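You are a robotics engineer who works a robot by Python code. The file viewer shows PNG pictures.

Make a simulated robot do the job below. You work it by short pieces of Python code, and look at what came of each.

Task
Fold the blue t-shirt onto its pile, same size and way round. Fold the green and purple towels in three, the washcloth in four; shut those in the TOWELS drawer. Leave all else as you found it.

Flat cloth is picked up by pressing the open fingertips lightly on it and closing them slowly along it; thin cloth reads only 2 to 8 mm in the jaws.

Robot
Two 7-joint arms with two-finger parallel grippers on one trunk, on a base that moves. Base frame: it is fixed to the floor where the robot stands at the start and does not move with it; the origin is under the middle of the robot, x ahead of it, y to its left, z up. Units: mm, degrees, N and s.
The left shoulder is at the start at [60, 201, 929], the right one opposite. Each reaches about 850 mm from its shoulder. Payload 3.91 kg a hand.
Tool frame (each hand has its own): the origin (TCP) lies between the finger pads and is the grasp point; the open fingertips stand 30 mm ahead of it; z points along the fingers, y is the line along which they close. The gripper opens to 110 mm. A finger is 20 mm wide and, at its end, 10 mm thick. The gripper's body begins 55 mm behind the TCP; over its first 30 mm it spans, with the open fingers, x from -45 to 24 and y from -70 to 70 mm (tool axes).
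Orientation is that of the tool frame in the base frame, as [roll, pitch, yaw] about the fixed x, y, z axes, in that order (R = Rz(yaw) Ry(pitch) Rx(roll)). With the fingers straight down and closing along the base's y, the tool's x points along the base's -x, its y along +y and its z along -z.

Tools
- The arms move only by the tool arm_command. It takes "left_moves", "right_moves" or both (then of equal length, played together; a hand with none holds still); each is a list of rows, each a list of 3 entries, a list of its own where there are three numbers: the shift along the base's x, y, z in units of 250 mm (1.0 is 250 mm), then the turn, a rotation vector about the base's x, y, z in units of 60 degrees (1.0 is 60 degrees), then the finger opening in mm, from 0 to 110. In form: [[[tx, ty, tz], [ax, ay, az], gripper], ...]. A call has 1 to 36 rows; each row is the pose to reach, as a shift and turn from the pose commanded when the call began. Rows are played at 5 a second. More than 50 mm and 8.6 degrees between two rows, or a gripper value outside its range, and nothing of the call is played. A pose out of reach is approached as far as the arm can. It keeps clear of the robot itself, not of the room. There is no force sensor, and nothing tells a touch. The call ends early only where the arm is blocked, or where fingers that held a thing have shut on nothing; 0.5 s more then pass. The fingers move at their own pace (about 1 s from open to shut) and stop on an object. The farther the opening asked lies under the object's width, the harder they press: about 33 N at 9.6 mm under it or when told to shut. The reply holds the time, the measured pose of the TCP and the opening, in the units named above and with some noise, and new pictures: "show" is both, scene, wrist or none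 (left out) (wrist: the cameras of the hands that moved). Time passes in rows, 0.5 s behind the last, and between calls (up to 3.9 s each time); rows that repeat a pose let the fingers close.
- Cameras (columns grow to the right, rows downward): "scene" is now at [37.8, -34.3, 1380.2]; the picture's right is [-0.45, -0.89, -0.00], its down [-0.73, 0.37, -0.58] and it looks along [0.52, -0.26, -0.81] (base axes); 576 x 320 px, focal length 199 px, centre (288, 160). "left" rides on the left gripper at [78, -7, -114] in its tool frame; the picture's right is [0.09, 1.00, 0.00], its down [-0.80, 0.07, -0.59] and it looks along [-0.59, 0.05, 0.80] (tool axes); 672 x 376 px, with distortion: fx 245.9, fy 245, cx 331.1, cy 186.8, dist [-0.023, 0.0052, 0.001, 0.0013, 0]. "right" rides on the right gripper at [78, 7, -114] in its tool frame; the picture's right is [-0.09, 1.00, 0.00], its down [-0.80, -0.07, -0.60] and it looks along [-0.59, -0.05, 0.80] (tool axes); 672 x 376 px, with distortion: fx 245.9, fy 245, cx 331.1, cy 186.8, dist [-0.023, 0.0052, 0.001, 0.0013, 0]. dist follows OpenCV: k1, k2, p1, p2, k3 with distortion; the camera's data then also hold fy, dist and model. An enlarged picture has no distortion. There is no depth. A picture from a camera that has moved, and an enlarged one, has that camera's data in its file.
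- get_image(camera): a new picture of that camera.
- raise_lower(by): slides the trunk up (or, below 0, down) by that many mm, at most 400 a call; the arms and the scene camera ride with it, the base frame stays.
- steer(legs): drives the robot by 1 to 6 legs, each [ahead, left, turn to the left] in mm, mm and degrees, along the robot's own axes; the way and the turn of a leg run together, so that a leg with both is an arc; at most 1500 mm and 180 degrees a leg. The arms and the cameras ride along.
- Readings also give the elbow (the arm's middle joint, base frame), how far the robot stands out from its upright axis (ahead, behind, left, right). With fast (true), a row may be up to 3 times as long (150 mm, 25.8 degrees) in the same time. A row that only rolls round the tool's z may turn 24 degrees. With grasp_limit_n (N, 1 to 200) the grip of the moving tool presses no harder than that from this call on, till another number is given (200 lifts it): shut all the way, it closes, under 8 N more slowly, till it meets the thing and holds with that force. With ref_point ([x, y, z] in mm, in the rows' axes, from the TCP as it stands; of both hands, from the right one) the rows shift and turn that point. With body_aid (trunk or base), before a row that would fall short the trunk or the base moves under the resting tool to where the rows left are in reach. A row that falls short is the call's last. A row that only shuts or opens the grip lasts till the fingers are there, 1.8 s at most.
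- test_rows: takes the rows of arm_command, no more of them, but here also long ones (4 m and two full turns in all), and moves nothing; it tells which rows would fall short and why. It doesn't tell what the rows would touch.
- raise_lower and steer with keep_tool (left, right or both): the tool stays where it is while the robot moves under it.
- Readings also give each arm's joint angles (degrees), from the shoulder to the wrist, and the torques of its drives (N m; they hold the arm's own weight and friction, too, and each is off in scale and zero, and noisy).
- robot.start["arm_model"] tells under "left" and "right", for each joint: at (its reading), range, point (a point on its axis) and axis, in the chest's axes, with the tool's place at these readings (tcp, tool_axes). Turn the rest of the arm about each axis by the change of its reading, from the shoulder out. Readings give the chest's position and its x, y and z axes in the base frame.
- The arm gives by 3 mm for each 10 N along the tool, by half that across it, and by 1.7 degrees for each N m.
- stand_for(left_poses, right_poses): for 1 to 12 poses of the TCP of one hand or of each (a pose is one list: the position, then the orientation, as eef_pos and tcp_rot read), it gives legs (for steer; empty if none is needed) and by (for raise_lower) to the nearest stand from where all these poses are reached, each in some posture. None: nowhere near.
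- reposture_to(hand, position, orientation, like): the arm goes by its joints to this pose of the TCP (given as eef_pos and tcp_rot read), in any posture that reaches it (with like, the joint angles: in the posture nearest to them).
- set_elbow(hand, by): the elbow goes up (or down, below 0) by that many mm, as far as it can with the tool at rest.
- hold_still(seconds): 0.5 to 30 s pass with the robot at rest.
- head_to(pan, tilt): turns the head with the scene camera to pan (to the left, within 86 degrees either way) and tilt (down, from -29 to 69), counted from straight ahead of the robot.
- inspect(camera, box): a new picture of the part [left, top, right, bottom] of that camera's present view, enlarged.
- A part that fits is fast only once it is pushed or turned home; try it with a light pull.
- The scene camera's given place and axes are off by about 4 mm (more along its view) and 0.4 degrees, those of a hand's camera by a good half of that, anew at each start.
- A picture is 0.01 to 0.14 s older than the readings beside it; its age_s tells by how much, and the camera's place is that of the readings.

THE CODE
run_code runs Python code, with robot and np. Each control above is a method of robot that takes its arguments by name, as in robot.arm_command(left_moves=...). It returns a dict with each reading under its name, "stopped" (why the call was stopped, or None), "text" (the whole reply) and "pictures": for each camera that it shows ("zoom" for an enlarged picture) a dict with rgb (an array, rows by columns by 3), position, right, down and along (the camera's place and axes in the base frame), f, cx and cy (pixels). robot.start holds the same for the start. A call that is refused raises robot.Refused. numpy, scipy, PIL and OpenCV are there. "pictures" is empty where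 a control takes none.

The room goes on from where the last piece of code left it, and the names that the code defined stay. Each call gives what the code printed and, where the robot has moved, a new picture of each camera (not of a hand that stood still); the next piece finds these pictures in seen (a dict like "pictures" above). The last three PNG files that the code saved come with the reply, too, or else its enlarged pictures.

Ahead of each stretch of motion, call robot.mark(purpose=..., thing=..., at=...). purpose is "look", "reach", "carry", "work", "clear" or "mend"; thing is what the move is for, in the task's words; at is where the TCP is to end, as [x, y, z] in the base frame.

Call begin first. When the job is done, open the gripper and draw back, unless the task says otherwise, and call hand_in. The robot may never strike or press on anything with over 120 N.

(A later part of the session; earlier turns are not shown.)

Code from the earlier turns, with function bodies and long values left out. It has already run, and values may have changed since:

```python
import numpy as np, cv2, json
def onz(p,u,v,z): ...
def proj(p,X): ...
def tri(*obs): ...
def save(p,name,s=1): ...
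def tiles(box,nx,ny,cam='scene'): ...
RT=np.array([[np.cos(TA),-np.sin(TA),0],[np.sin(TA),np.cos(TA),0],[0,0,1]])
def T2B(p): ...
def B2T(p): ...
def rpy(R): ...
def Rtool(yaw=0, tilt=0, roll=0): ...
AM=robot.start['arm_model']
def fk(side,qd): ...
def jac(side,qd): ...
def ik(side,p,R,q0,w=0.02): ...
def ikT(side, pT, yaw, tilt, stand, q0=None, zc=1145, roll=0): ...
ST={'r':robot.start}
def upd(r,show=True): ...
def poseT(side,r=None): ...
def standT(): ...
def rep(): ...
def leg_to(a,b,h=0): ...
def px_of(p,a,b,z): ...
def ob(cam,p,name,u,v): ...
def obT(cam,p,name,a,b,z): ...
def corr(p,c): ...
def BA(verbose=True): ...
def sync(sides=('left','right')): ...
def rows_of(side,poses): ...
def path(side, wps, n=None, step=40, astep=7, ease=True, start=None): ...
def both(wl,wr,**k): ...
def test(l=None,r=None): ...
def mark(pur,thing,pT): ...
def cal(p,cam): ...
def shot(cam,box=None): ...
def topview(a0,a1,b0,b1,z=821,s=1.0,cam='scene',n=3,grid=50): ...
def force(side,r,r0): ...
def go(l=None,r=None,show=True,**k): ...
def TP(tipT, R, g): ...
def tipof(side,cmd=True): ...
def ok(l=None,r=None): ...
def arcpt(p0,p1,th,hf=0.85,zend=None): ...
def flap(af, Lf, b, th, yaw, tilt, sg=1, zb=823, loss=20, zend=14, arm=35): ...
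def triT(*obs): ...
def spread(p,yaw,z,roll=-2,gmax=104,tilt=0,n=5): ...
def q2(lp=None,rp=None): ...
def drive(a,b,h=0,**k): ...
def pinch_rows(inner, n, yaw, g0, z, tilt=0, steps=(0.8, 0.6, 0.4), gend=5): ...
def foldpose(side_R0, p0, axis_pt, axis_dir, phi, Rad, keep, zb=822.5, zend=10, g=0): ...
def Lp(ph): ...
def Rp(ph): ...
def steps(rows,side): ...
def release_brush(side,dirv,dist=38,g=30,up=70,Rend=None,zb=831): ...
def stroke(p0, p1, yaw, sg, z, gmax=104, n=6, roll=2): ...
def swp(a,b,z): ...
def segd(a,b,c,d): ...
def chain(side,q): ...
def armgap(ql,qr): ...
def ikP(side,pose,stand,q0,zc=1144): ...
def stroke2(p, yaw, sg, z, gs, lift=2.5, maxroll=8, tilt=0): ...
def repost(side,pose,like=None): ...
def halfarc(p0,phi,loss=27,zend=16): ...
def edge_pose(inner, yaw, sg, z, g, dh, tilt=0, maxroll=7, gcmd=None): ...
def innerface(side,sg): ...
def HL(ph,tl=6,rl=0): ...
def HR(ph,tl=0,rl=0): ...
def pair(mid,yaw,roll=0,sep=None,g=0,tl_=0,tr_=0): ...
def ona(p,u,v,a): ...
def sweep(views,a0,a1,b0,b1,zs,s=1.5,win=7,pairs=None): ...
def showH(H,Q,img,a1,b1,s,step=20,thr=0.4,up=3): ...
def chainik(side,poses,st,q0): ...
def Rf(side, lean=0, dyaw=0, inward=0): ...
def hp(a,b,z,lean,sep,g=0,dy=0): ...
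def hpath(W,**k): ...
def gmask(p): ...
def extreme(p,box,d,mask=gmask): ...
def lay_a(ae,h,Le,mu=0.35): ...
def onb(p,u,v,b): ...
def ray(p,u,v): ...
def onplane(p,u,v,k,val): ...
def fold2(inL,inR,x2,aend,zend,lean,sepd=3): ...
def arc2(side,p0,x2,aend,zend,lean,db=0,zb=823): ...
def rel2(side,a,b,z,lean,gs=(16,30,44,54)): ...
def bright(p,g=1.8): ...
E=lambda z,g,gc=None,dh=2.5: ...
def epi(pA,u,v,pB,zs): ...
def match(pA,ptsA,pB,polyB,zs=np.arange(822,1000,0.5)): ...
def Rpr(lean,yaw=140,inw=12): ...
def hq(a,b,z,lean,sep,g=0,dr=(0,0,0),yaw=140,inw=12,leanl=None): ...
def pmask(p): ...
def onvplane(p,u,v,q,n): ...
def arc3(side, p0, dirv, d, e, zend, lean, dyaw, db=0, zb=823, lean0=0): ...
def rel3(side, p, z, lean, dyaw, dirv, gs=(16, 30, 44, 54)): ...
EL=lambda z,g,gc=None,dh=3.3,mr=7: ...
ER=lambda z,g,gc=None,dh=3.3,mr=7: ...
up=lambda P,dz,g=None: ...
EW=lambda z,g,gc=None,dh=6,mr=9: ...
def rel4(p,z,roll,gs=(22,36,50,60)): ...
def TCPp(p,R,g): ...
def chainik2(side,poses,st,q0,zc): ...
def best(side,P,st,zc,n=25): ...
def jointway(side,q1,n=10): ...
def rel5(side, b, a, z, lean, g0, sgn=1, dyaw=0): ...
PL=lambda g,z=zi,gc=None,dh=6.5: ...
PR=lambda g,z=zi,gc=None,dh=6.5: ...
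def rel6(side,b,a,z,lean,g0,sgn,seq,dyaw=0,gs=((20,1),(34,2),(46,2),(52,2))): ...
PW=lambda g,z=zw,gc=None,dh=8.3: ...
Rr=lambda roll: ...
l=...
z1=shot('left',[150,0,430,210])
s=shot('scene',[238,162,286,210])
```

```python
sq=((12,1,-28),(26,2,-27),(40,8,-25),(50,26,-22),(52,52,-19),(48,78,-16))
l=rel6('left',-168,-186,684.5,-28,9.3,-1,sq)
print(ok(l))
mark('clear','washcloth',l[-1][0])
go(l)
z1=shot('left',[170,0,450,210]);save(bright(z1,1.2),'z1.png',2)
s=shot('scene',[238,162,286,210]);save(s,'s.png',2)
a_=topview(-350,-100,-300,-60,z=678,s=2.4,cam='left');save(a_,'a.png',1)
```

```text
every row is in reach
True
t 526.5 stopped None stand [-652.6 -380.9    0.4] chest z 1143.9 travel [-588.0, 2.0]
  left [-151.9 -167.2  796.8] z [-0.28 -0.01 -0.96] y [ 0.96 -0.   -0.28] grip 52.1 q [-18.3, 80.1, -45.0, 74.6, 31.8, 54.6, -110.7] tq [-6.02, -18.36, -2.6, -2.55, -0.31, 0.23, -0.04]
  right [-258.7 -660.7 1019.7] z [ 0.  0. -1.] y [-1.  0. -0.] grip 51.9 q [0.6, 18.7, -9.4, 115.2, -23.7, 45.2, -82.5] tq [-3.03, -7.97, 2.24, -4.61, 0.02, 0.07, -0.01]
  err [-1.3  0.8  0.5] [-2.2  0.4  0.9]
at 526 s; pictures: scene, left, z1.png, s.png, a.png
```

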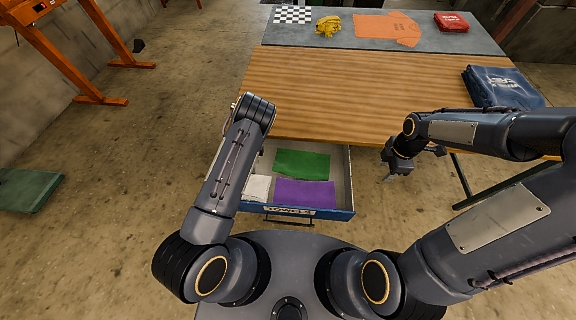

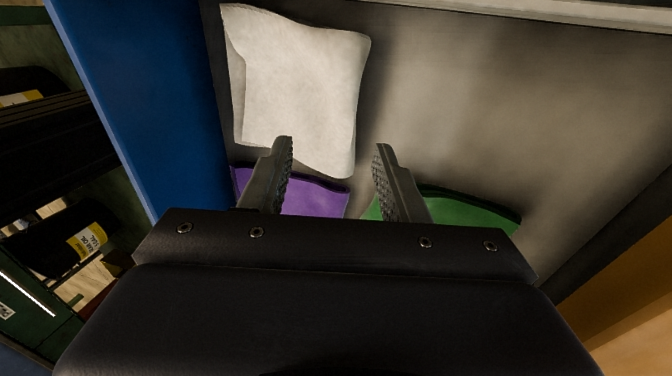

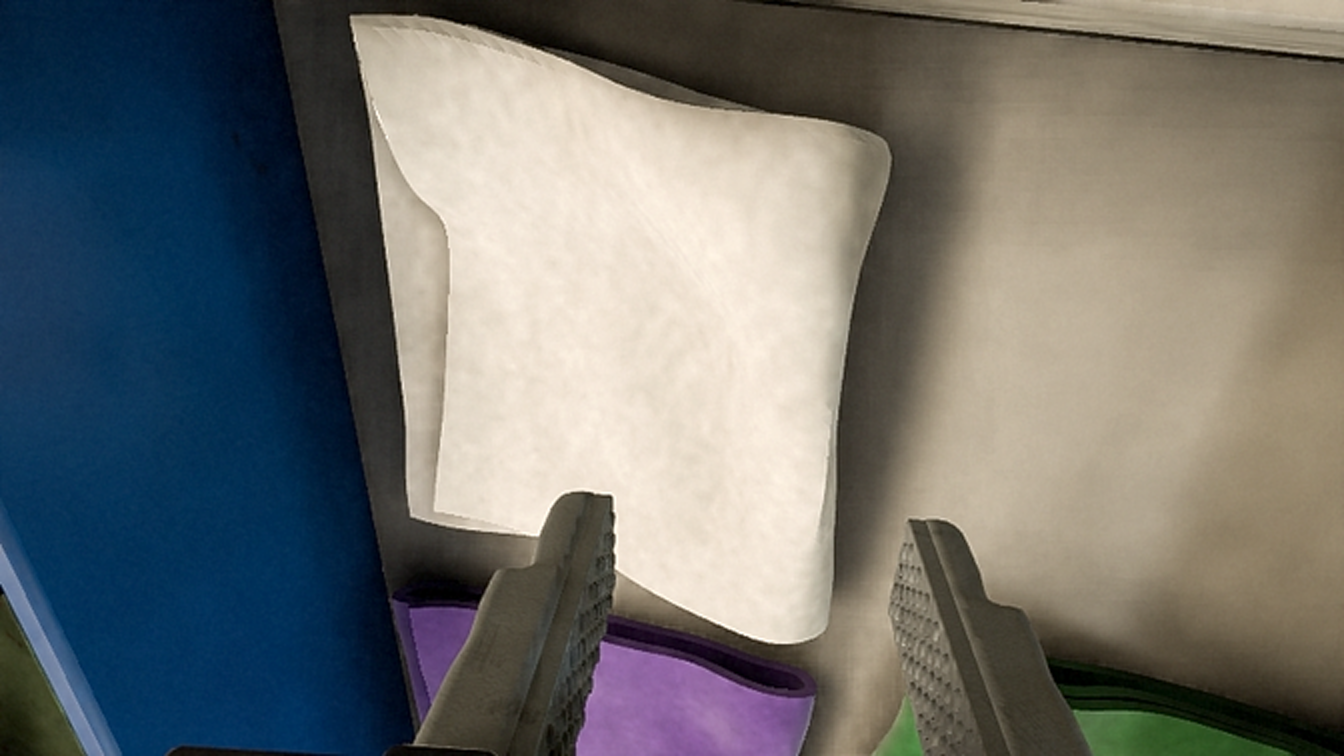

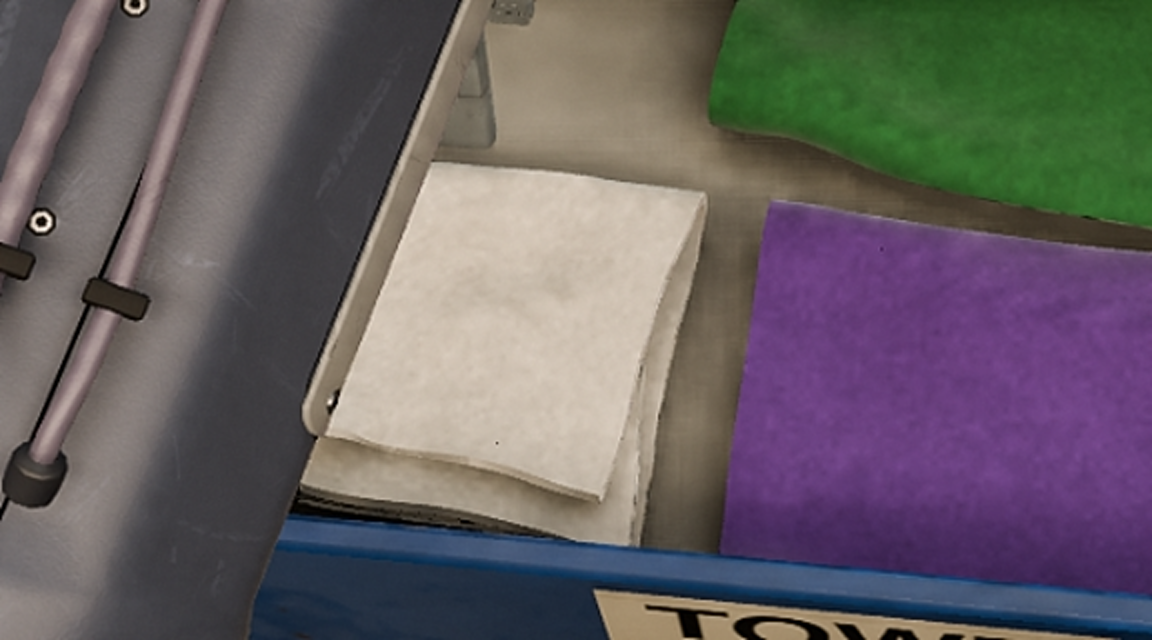

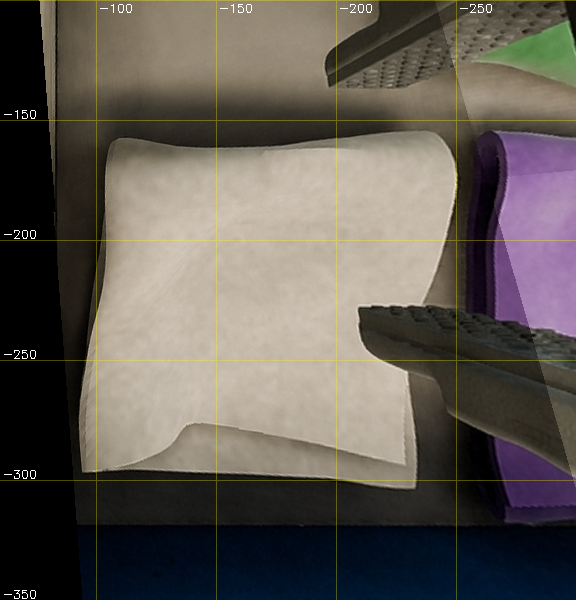

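```python
print('top hem corner',triT((z1,435,512),(s,601,499)))
print('loop',triT((z1,800,642),(s,700,195)),triT((z1,826,630),(s,706,195)))
print('kink',triT((z1,448,232),(s,327,436)),triT((z1,448,232),(s,360,440)))
for p in ((500,462),(420,450)):
    best=min(((triT((z1,u,v),(s,*p)),u,v) for u,v in [(450-(450-435)*(t/30)**2,250+t*262/30) for t in range(31)]),key=lambda x:x[0][1][0]);print(p,best)
z2=shot('left',[380,170,540,245]);save(bright(z2,2.2),'z2.png',2)
```

```text
top hem corner (array([-286.3, -221.4,  688.4]), [1.5, 1.5])
loop (array([-161.9, -238.9,  687.8]), [2.0, 2.0]) (array([-156. , -239.7,  676.6]), [2.3, 2.3])
kink (array([-270.9, -128.2,  693. ]), [9.9, 9.9]) (array([-271.5, -134. ,  687.8]), [4.6, 4.6])
(500, 462) ((array([-276.5, -181.5,  687.1]), [0.0, 0.0]), 445.73333333333335, 389.73333333333335)
(420, 450) ((array([-273.4, -150.7,  682.8]), [0.3, 0.3]), 449.85, 276.2)
at 526 s; pictures: z2.png
```

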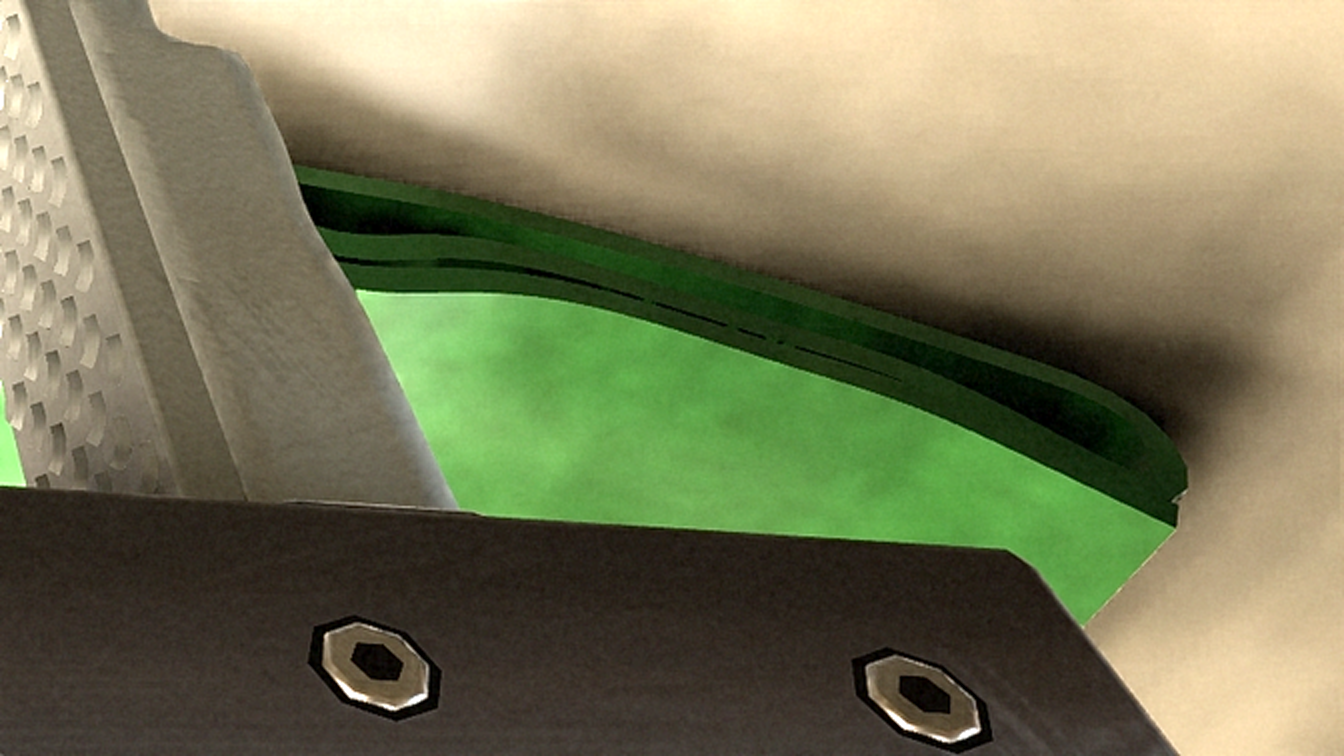

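```python
print(np.array(AM['left']['range']))
q0=[1,80,-2,97,14,-50,-114]
print(fk('left',np.array(q0,float))[0])
def Ph(a,lean,back=10,g=0):
    R=Rf('left',lean);z=(RT.T@R)[:,2];return TCPp(np.array([a,-341,694.5])-back*z,R,g)
for a0 in (-730,-750,-770):
  for b0 in (-540,):
    print('stand',a0,b0)
    q=q0
    for a,ln,bk in ((-396,35,90),(-396,35,10),(-396,50,10),(-300,40,10),(-200,45,10),(-100,50,10),(-45,50,10),(-45,55,10)):
        q,e=ikP('left',Ph(a,ln,bk),(a0,b0,0),q);print('  ',a,ln,bk,q.round(),round(e,1))
```

```text
[[-129.  129.]
 [ -84.  118.]
 [-147.  147.]
 [   2.  152.]
 [-164.  164.]
 [-115.  115.]
 [-172.  172.]]
[ 566.20304196  132.30947269 -372.73903269]
stand -730 -540
   -396 35 90 [  14.   86.  -11.  138.   -2.  -83. -107.] 0.0
   -396 35 10 [  15.   90.  -11.  123.   -1.  -71. -107.] 0.0
   -396 50 10 [  19.  100.  -13.  119.   -8.  -93. -105.] 0.0
   -300 40 10 [  12.   86.   -9.  111.    0.  -60. -107.] 0.0
   -200 45 10 [  10.   85.   -8.   96.    1.  -49. -107.] 0.0
   -100 50 10 [   9.   89.   -7.   76.    2.  -37. -107.] 0.0
   -45 50 10 [   8.   93.   -8.   62.    4.  -27. -108.] 0.0
   -45 55 10 [  10.   94.   -7.   62.    0.  -34. -106.] 0.0
stand -750 -540
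   -396 35 90 [  13.   83.  -10.  136.   -0.  -78. -107.] 0.0
   -396 35 10 [  14.   88.  -10.  121.   -0.  -67. -107.] 0.0
   -396 50 10 [  18.   98.  -12.  118.   -8.  -89. -106.] 0.0
   -300 40 10 [  11.   85.   -8.  108.    1.  -56. -107.] 0.0
   -200 45 10 [  10.   85.   -7.   92.    2.  -45. -108.] 0.0
   -100 50 10 [   9.   90.   -7.   71.    3.  -34. -108.] 0.0
   -45 50 10 [   8.   94.   -8.   56.    5.  -23. -109.] 0.0
   -45 55 10 [  10.   96.   -6.   57.    1.  -29. -107.] 0.0
stand -770 -540
   -396 35 90 [  13.   80.   -9.  134.    1.  -73. -108.] 0.0
   -396 35 10 [  14.   86.   -9.  118.    1.  -63. -108.] 0.0
   -396 50 10 [  18.   96.  -11.  116.   -7.  -85. -106.] 0.0
   -300 40 10 [  11.   84.   -8.  105.    2.  -52. -108.] 0.0
   -200 45 10 [  10.   85.   -7.   88.    3.  -41. -109.] 0.0
   -100 50 10 [   9.   91.   -7.   66.    4.  -30. -109.] 0.0
   -45 50 10 [   8.   97.   -8.   49.    7.  -18. -110.] 0.0
   -45 55 10 [  10.   98.   -6.   50.    2.  -25. -108.] 0.0
at 526 s; pictures: none, as the robot has not moved
```

```python
wl=[TP((-200,-172,850),Rf('left',-8),40),TP((-290,-182,890),Rf('left',5),32)]
l=path('left',wl,step=35);print(len(l),ok(l))
mark('clear','washcloth',wl[-1][0])
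go(l)
mark('reach','TOWELS drawer',(-405,-341,920))
drive(-768,-540,0)
print(tipof('left'))
pre=Ph(-396,40,105,32)
q1,e=ikP('left',pre,standT(),[13,80,-9,134,1,-73,-108]);print(q1.round(),e,jointway('left',q1))
s=shot('scene',[170,120,400,260]);save(s,'s.png',2)
```

```text
every row is in reach
6 True
t 528.2 stopped None stand [-652.6 -380.9    0.4] chest z 1143.1 travel [-588.0, 2.0]
  left [-294.3 -181.   921.5] z [ 0.09 -0.   -1.  ] y [ 1.   -0.    0.09] grip 32.1 q [-36.9, 43.5, -44.1, 129.4, 36.0, 14.4, -122.9] tq [-3.72, -9.83, -0.86, -1.44, -0.24, -0.13, -0.01]
  right [-258.8 -660.6 1019.8] z [ 0.  0. -1.] y [-1.  0. -0.] grip 51.9 q [0.6, 18.7, -9.3, 115.0, -23.6, 45.4, -82.5] tq [-3.1, -8.16, 2.1, -4.36, -0.04, -0.07, 0.04]
  err [-1.7  1.   1.6] [-2.2  0.5  1. ]
t 530.1 stopped None stand [-765.  -537.1   -0.6] chest z 1143.1 travel [-587.0, 3.0]
  left [-409.6 -343.8  921.2] z [ 0.09  0.   -1.  ] y [ 1.   -0.01  0.09] grip 32.1 q [-36.8, 43.6, -44.1, 129.2, 35.9, 14.6, -122.9] tq [-3.68, -10.29, -0.32, -1.51, -0.15, -0.26, -0.07]
  right [-377.8 -823.6 1019.6] z [ 0.  0. -1.] y [-1.    0.01 -0.  ] grip 51.9 q [0.6, 18.7, -9.3, 115.0, -23.6, 45.3, -82.5] tq [-2.91, -8.27, 2.12, -4.31, 0.04, -0.1, -0.02]
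[-407.02062256 -343.74357533  891.30968664]
[  15.   86.  -10.  137.   -3.  -87. -107.] 0.0041231826746938455 [[-404, -344, 893], [-403, -310, 865], [-404, -284, 840], [-406, -269, 817], [-411, -263, 795], [-417, -268, 775], [-425, -280, 759], [-432, -299, 749], [-439, -320, 747], [-444, -341, 752]]
at 530 s; pictures: scene, right, left, s.png
```

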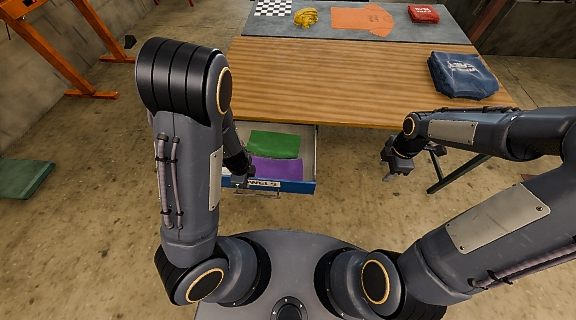

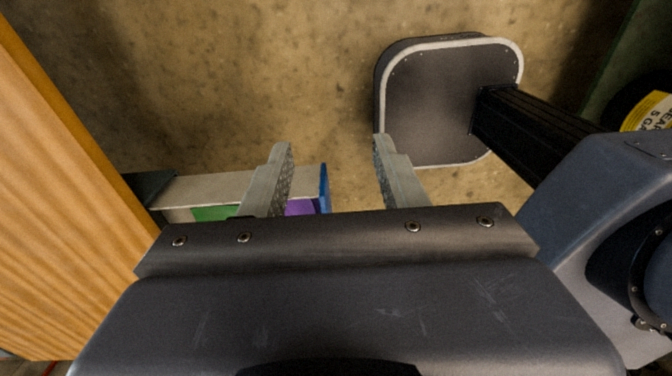

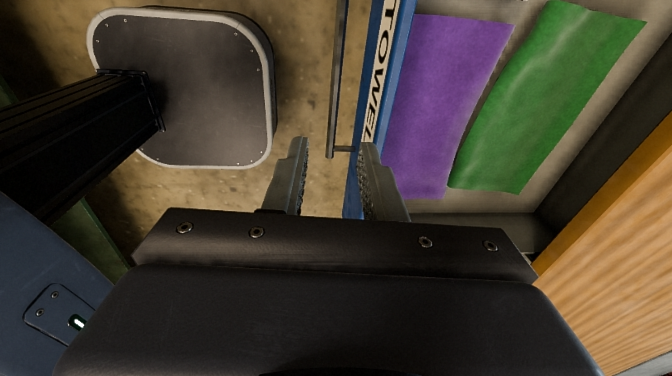

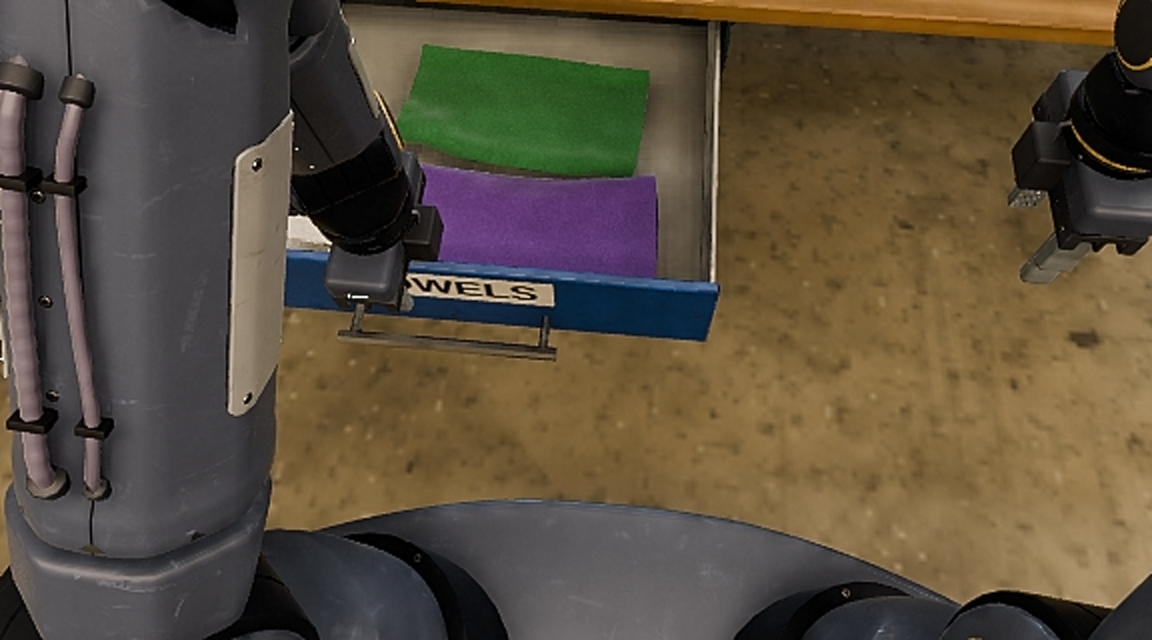

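```python
l_=shot('left')
print(onplane(l_,330,157,2,694.5).round(1),onplane(l_,341,5,2,694.5).round(1),onplane(s,338/2,335/2,2,694.5).round(1),onplane(s,556/2,354/2,2,694.5).round(1))
ap=path('left',[Ph(-396,20,135,32),Ph(-396,32,70,32)],step=30,astep=6)+[Ph(-396,33,45,32),Ph(-396,33,24,32),Ph(-396,33,10,32)]
print(len(ap),ok(ap))
ps=[Ph(-396+351*u,33+20*u) for u in np.linspace(0.1,1,10)]
print(ok(ap+ps))
for P in ap: print((P[0]+30*(RT.T@P[1])[:,2]).round(),end=' ')
```

```text
[-382.1 -459.8  694.5] [-384.6 -261.7  694.5] [-388.6 -231.1  694.5] [-388.9 -461.5  694.5]
every row is in reach
9 True
every row is in reach
True
[-415. -343.  876.] [-425. -342.  849.] [-432. -341.  811.] [-429. -341.  772.] [-423. -341.  745.] [-417. -341.  728.] [-404. -341.  707.] [-393. -341.  689.] [-385. -341.  678.]
at 530 s; pictures: scene
```

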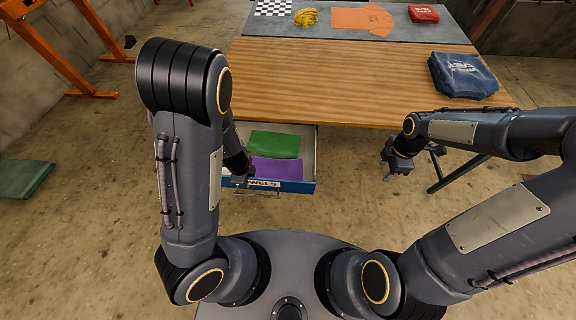

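```python
ap=path('left',[Ph(-384,20,135,32),Ph(-384,33,62,32)],step=30,astep=6)
mark('reach','TOWELS drawer',Ph(-384,33,10)[0])
go(ap)
print(B2T(ST['r']['left_elbow']).round())
l2=shot('left');save(l2,'l.png',2)
```

```text
t 531.7 stopped None stand [-765.  -537.1   -0.6] chest z 1143.5 travel [-587.0, 3.0]
  left [-418.3 -340.5  746.3] z [ 0.54 -0.   -0.84] y [0.84 0.   0.54] grip 32.1 q [15.5, 78.9, -5.7, 128.0, 2.8, -64.2, -112.4] tq [-4.82, -13.9, 0.98, 3.1, -0.29, -0.73, -0.13]
  right [-377.4 -822.8 1019.6] z [ 0.  0. -1.] y [-1.    0.01 -0.  ] grip 51.9 q [0.6, 18.8, -9.3, 115.1, -23.7, 45.3, -82.4] tq [-3.04, -7.9, 2.05, -4.39, -0.01, -0.01, 0.03]
  err [-0.6  0.5 -0.2] [0.4 0.8 0. ]
[-388. -232. 1174.]
at 532 s; pictures: scene, left, l.png
```

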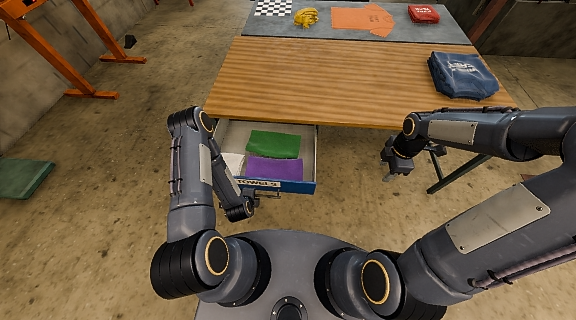

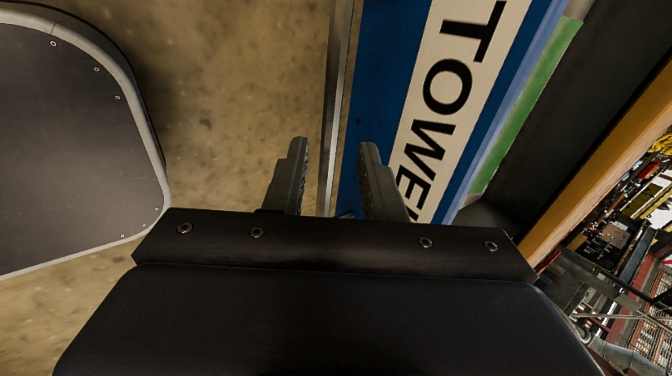

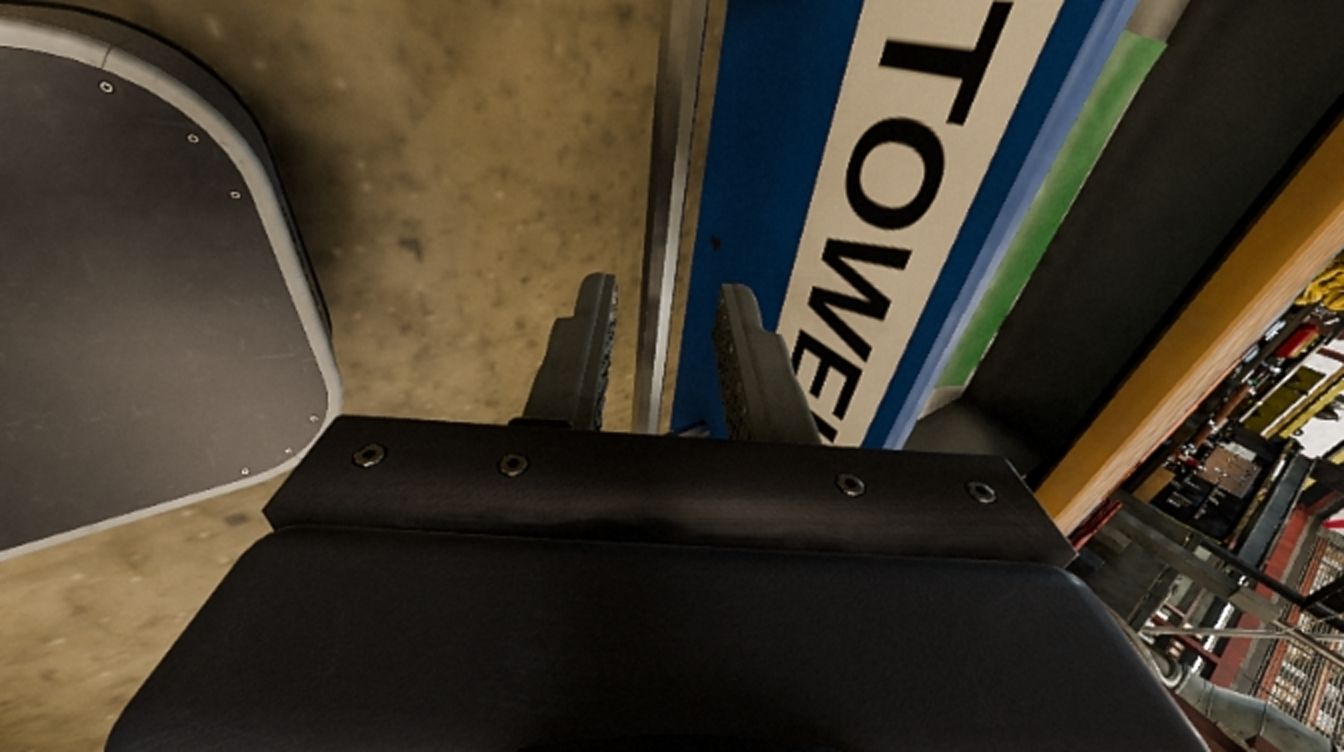

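```python
pb=onplane(l2,330,135,2,694.5);print(pb.round(1),onplane(l2,341,5,2,694.5).round(1))
ab=float(np.clip(pb[0],-388,-380))
mark('reach','TOWELS drawer',Ph(ab,33,10)[0])
go([Ph(ab,33,40,32),Ph(ab,33,20,32),Ph(ab,33,10,32),Ph(ab,33,10,0)],show=False)
r0=ST['r'];print('grip',r0['left_grip_width'],poseT('left')[0].round(1))
assert 11<r0['left_grip_width']<17
n=16;u=np.arange(1,n+1)/n;u=u-0.75*np.sin(2*np.pi*u)/(2*np.pi)
ps=[Ph(ab+(-75-ab)*x,33+20*x) for x in u]
print(ok(ps))
mark('work','TOWELS drawer',ps[-1][0])
go(ps)
print(B2T(ST['r']['left_elbow']).round())
s=shot('scene',[190,90,370,200]);save(s,'s.png',2)
```

```text
[-384.6 -342.7  694.5] [-385.6 -260.2  694.5]
grip 13.7 [-391.8 -340.5  702.1]
every row is in reach
True
t 537.0 stopped None stand [-765.  -537.1   -0.6] chest z 1142.6 travel [-587.0, 3.0]
  left [ -90.8 -340.9  697.3] z [ 0.78 -0.   -0.62] y [ 0.62 -0.    0.78] grip 13.9 q [11.9, 92.6, -2.5, 62.8, 2.6, -29.8, -113.0] tq [-8.94, -24.7, 3.66, -8.46, -0.71, -3.01, -0.13]
  right [-377.8 -823.  1019.7] z [ 0.  0. -1.] y [-1.    0.01 -0.  ] grip 51.9 q [0.5, 18.7, -9.3, 114.9, -23.6, 45.5, -82.5] tq [-3.07, -8.62, 2.16, -4.34, 0.03, -0.01, 0.0]
  err [-7.8  0.1 -3.2] [0.  0.6 0.1]
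[-377. -279. 1104.]
at 537 s; pictures: scene, left, s.png
```

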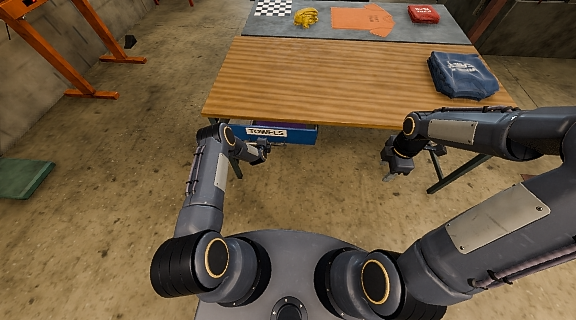

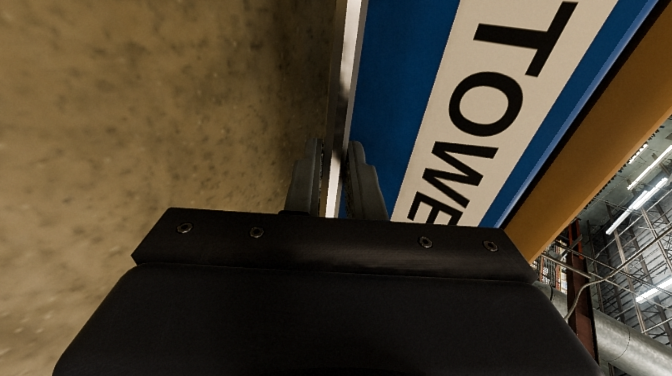

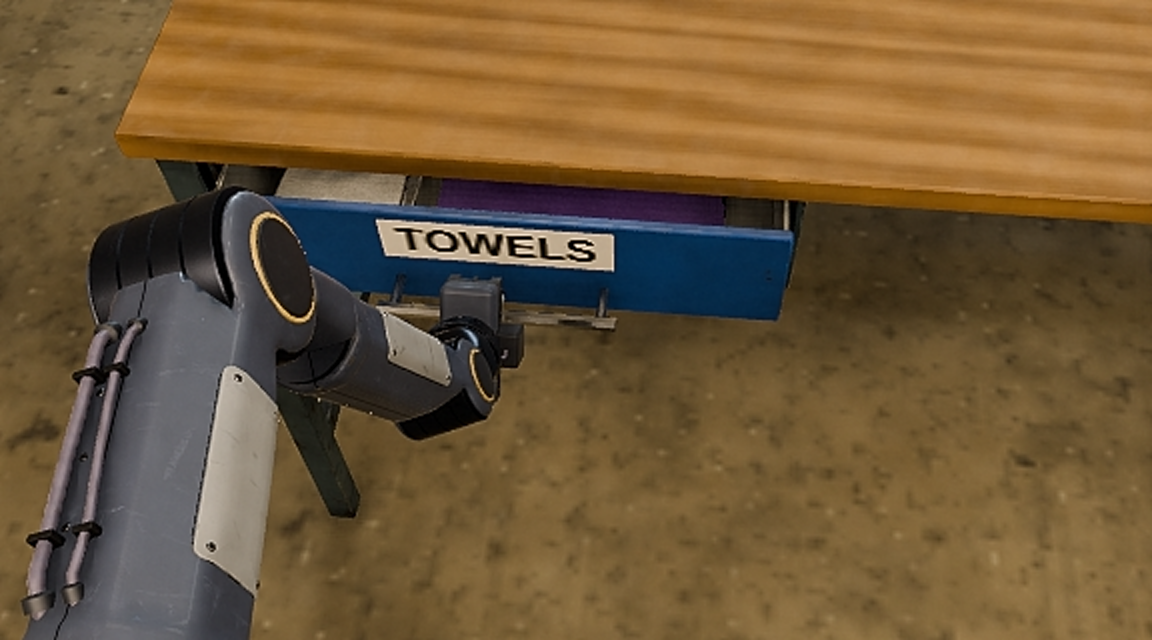

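```python
def bar():
    p,R=poseT('left');return (p+10*(RT.T@R)[:,2]).round(1)
print(bar())
mark('work','TOWELS drawer',Ph(-45,53)[0])
go([Ph(a,53) for a in (-66,-57,-49,-43,-38)],show=False);ra=ST['r'];print('cmd -38',bar(),ra['left_joint torques'])
go([Ph(a,53) for a in (-35,-32)],show=False);rb=ST['r'];print('cmd -32',bar(),rb['left_joint torques'],force('left',rb,ra))
s=shot('scene',[190,90,370,200]);save(s,'s.png',2)
```

```text
[ -82.9 -340.9  691.1]
cmd -38 [ -45.7 -341.   691.1] [-8.99, -25.83, 3.73, -8.97, -0.82, -2.87, -0.13]
cmd -32 [ -42.7 -341.1  691. ] [-10.44, -26.92, 3.33, -11.28, -0.8, -3.17, -0.08] [10.1 -0.9 -4.6]
at 539 s; pictures: scene, left, s.png
```

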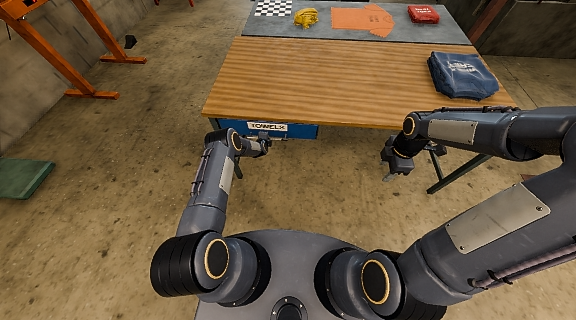

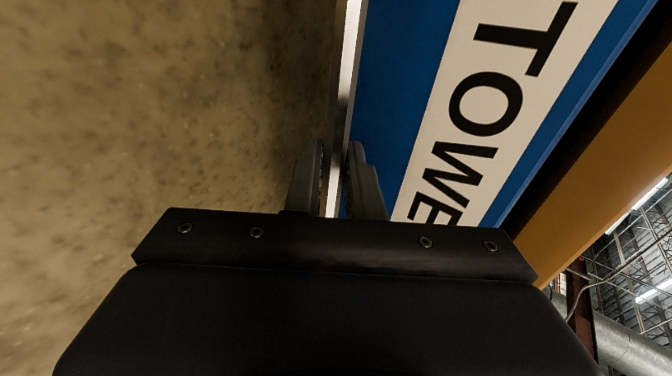

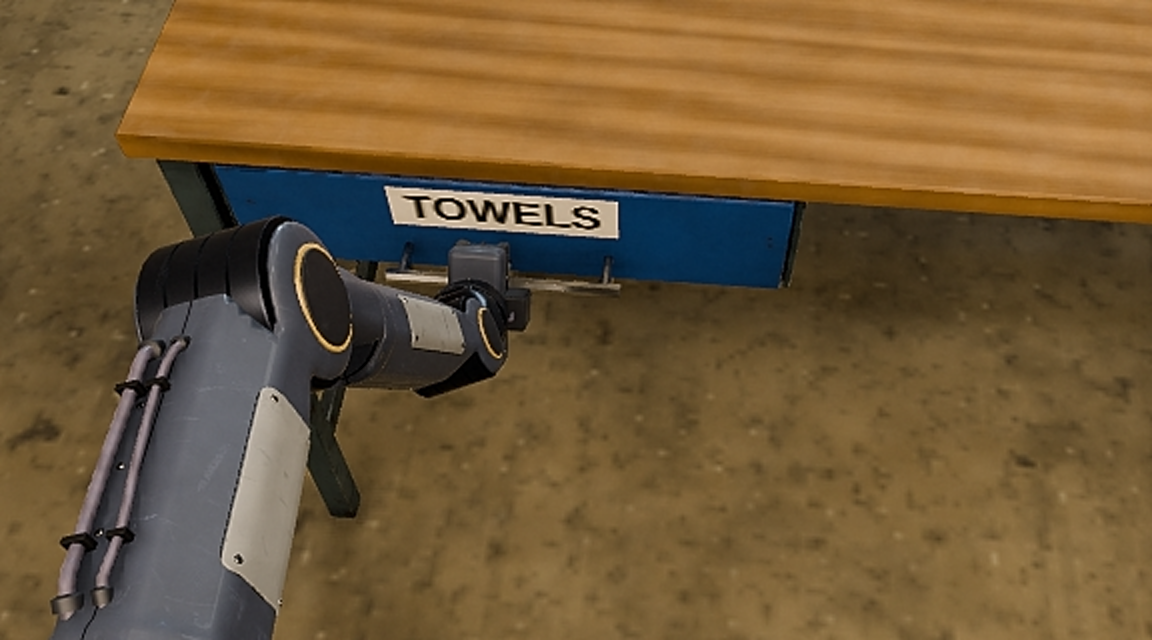

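```python
l=[Ph(-41,53,10,0),Ph(-42,53,10,34)]+[Ph(-43,53,b,34) for b in (22,48,82)]
l+=path('left',[TP((-190,-338,800),Rf('left',46),45)],start=l[-1],step=35)
print(len(l),ok(l))
mark('clear','TOWELS drawer',l[-1][0])
go(l)
s=shot('scene',[190,90,370,200]);save(s,'s.png',2)
l2=shot('left');save(l2,'l.png',2)
s2=shot('scene',[410,35,520,110]);save(s2,'s2.png',2)
```

```text
every row is in reach
9 True
t 541.3 stopped None stand [-765.  -537.1   -0.6] chest z 1142.6 travel [-587.0, 3.0]
  left [-212.1 -337.2  821. ] z [ 0.72 -0.   -0.69] y [0.69 0.   0.72] grip 45.8 q [7.9, 65.3, -2.9, 106.5, 7.8, -40.7, -114.5] tq [-5.18, -16.1, 2.39, -1.15, -0.38, -0.95, -0.1]
  right [-377.4 -822.9 1019.7] z [ 0.  0. -1.] y [-1.    0.01 -0.  ] grip 51.9 q [0.5, 18.6, -9.4, 115.1, -23.6, 45.5, -82.5] tq [-3.08, -8.65, 2.14, -4.13, -0.01, -0.1, 0.02]
  err [-0.5  0.8  0.2] [0.4 0.7 0.1]
at 541 s; pictures: scene, left, s.png, l.png, s2.png
```

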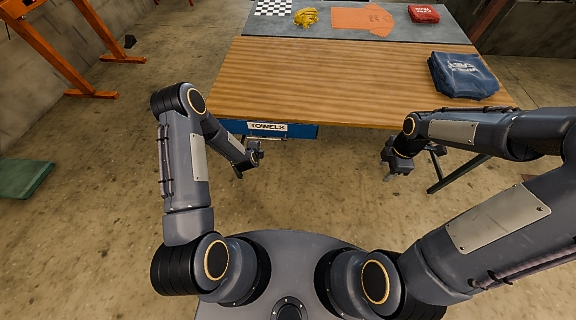

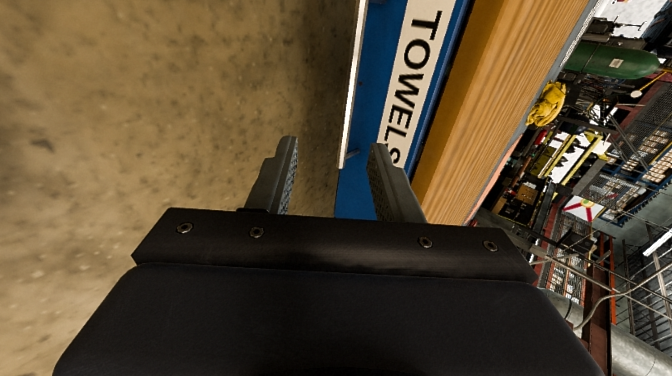

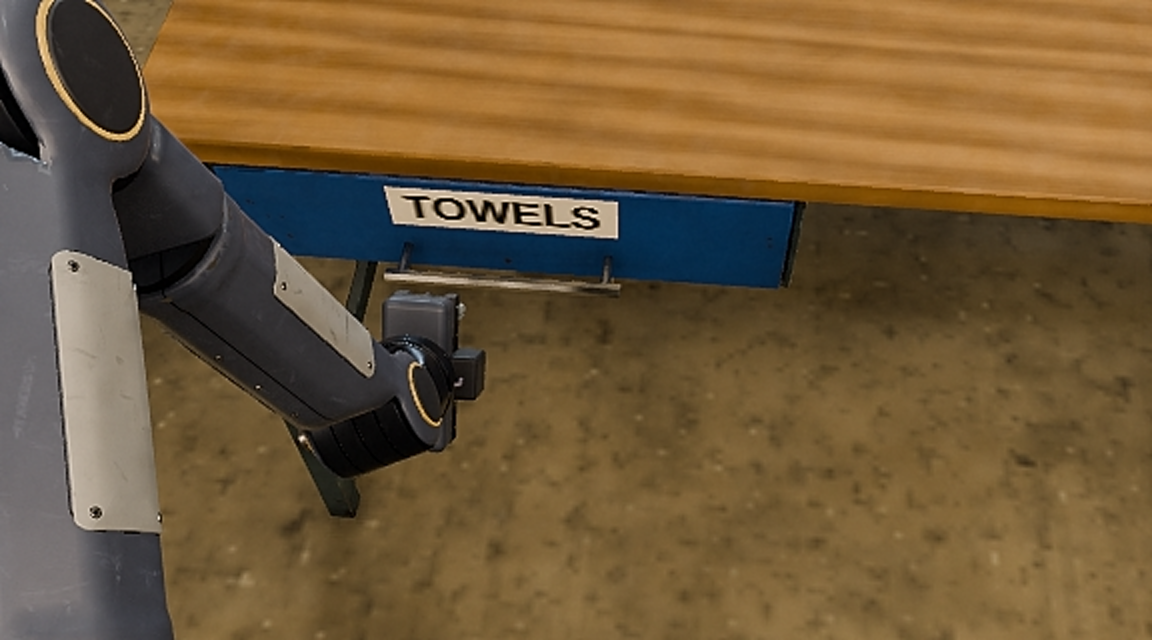

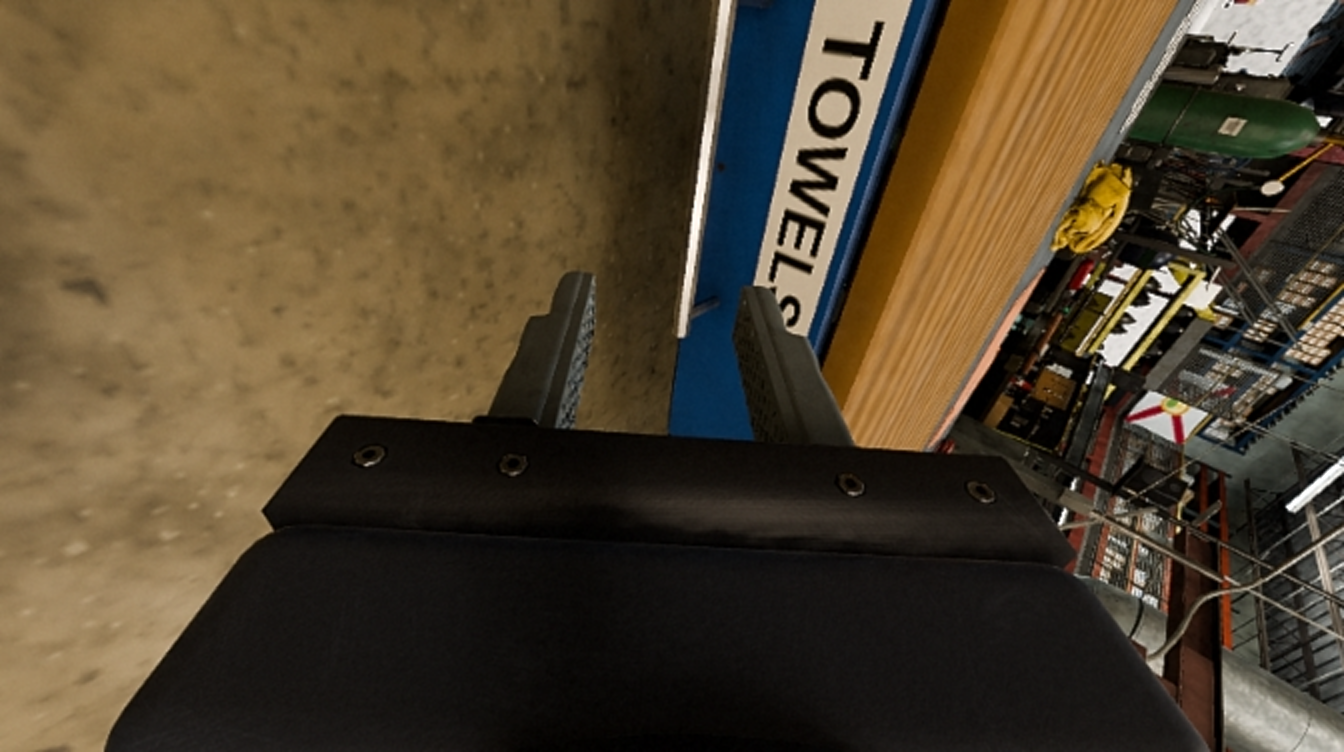

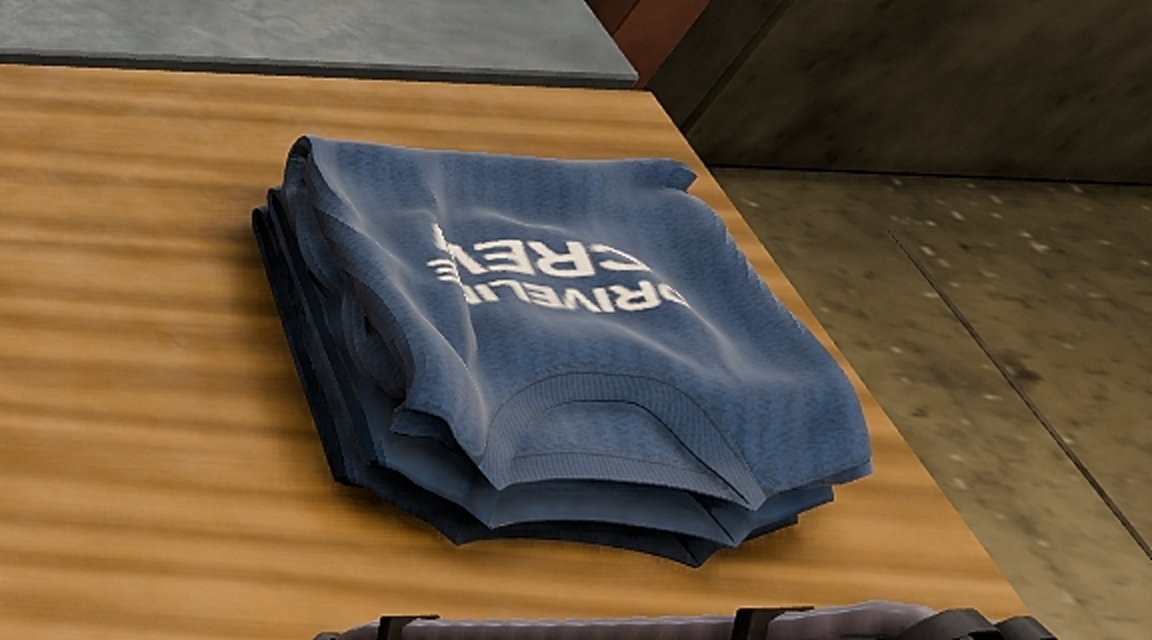

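Request:
hand_in()

```text
Handed in.
```

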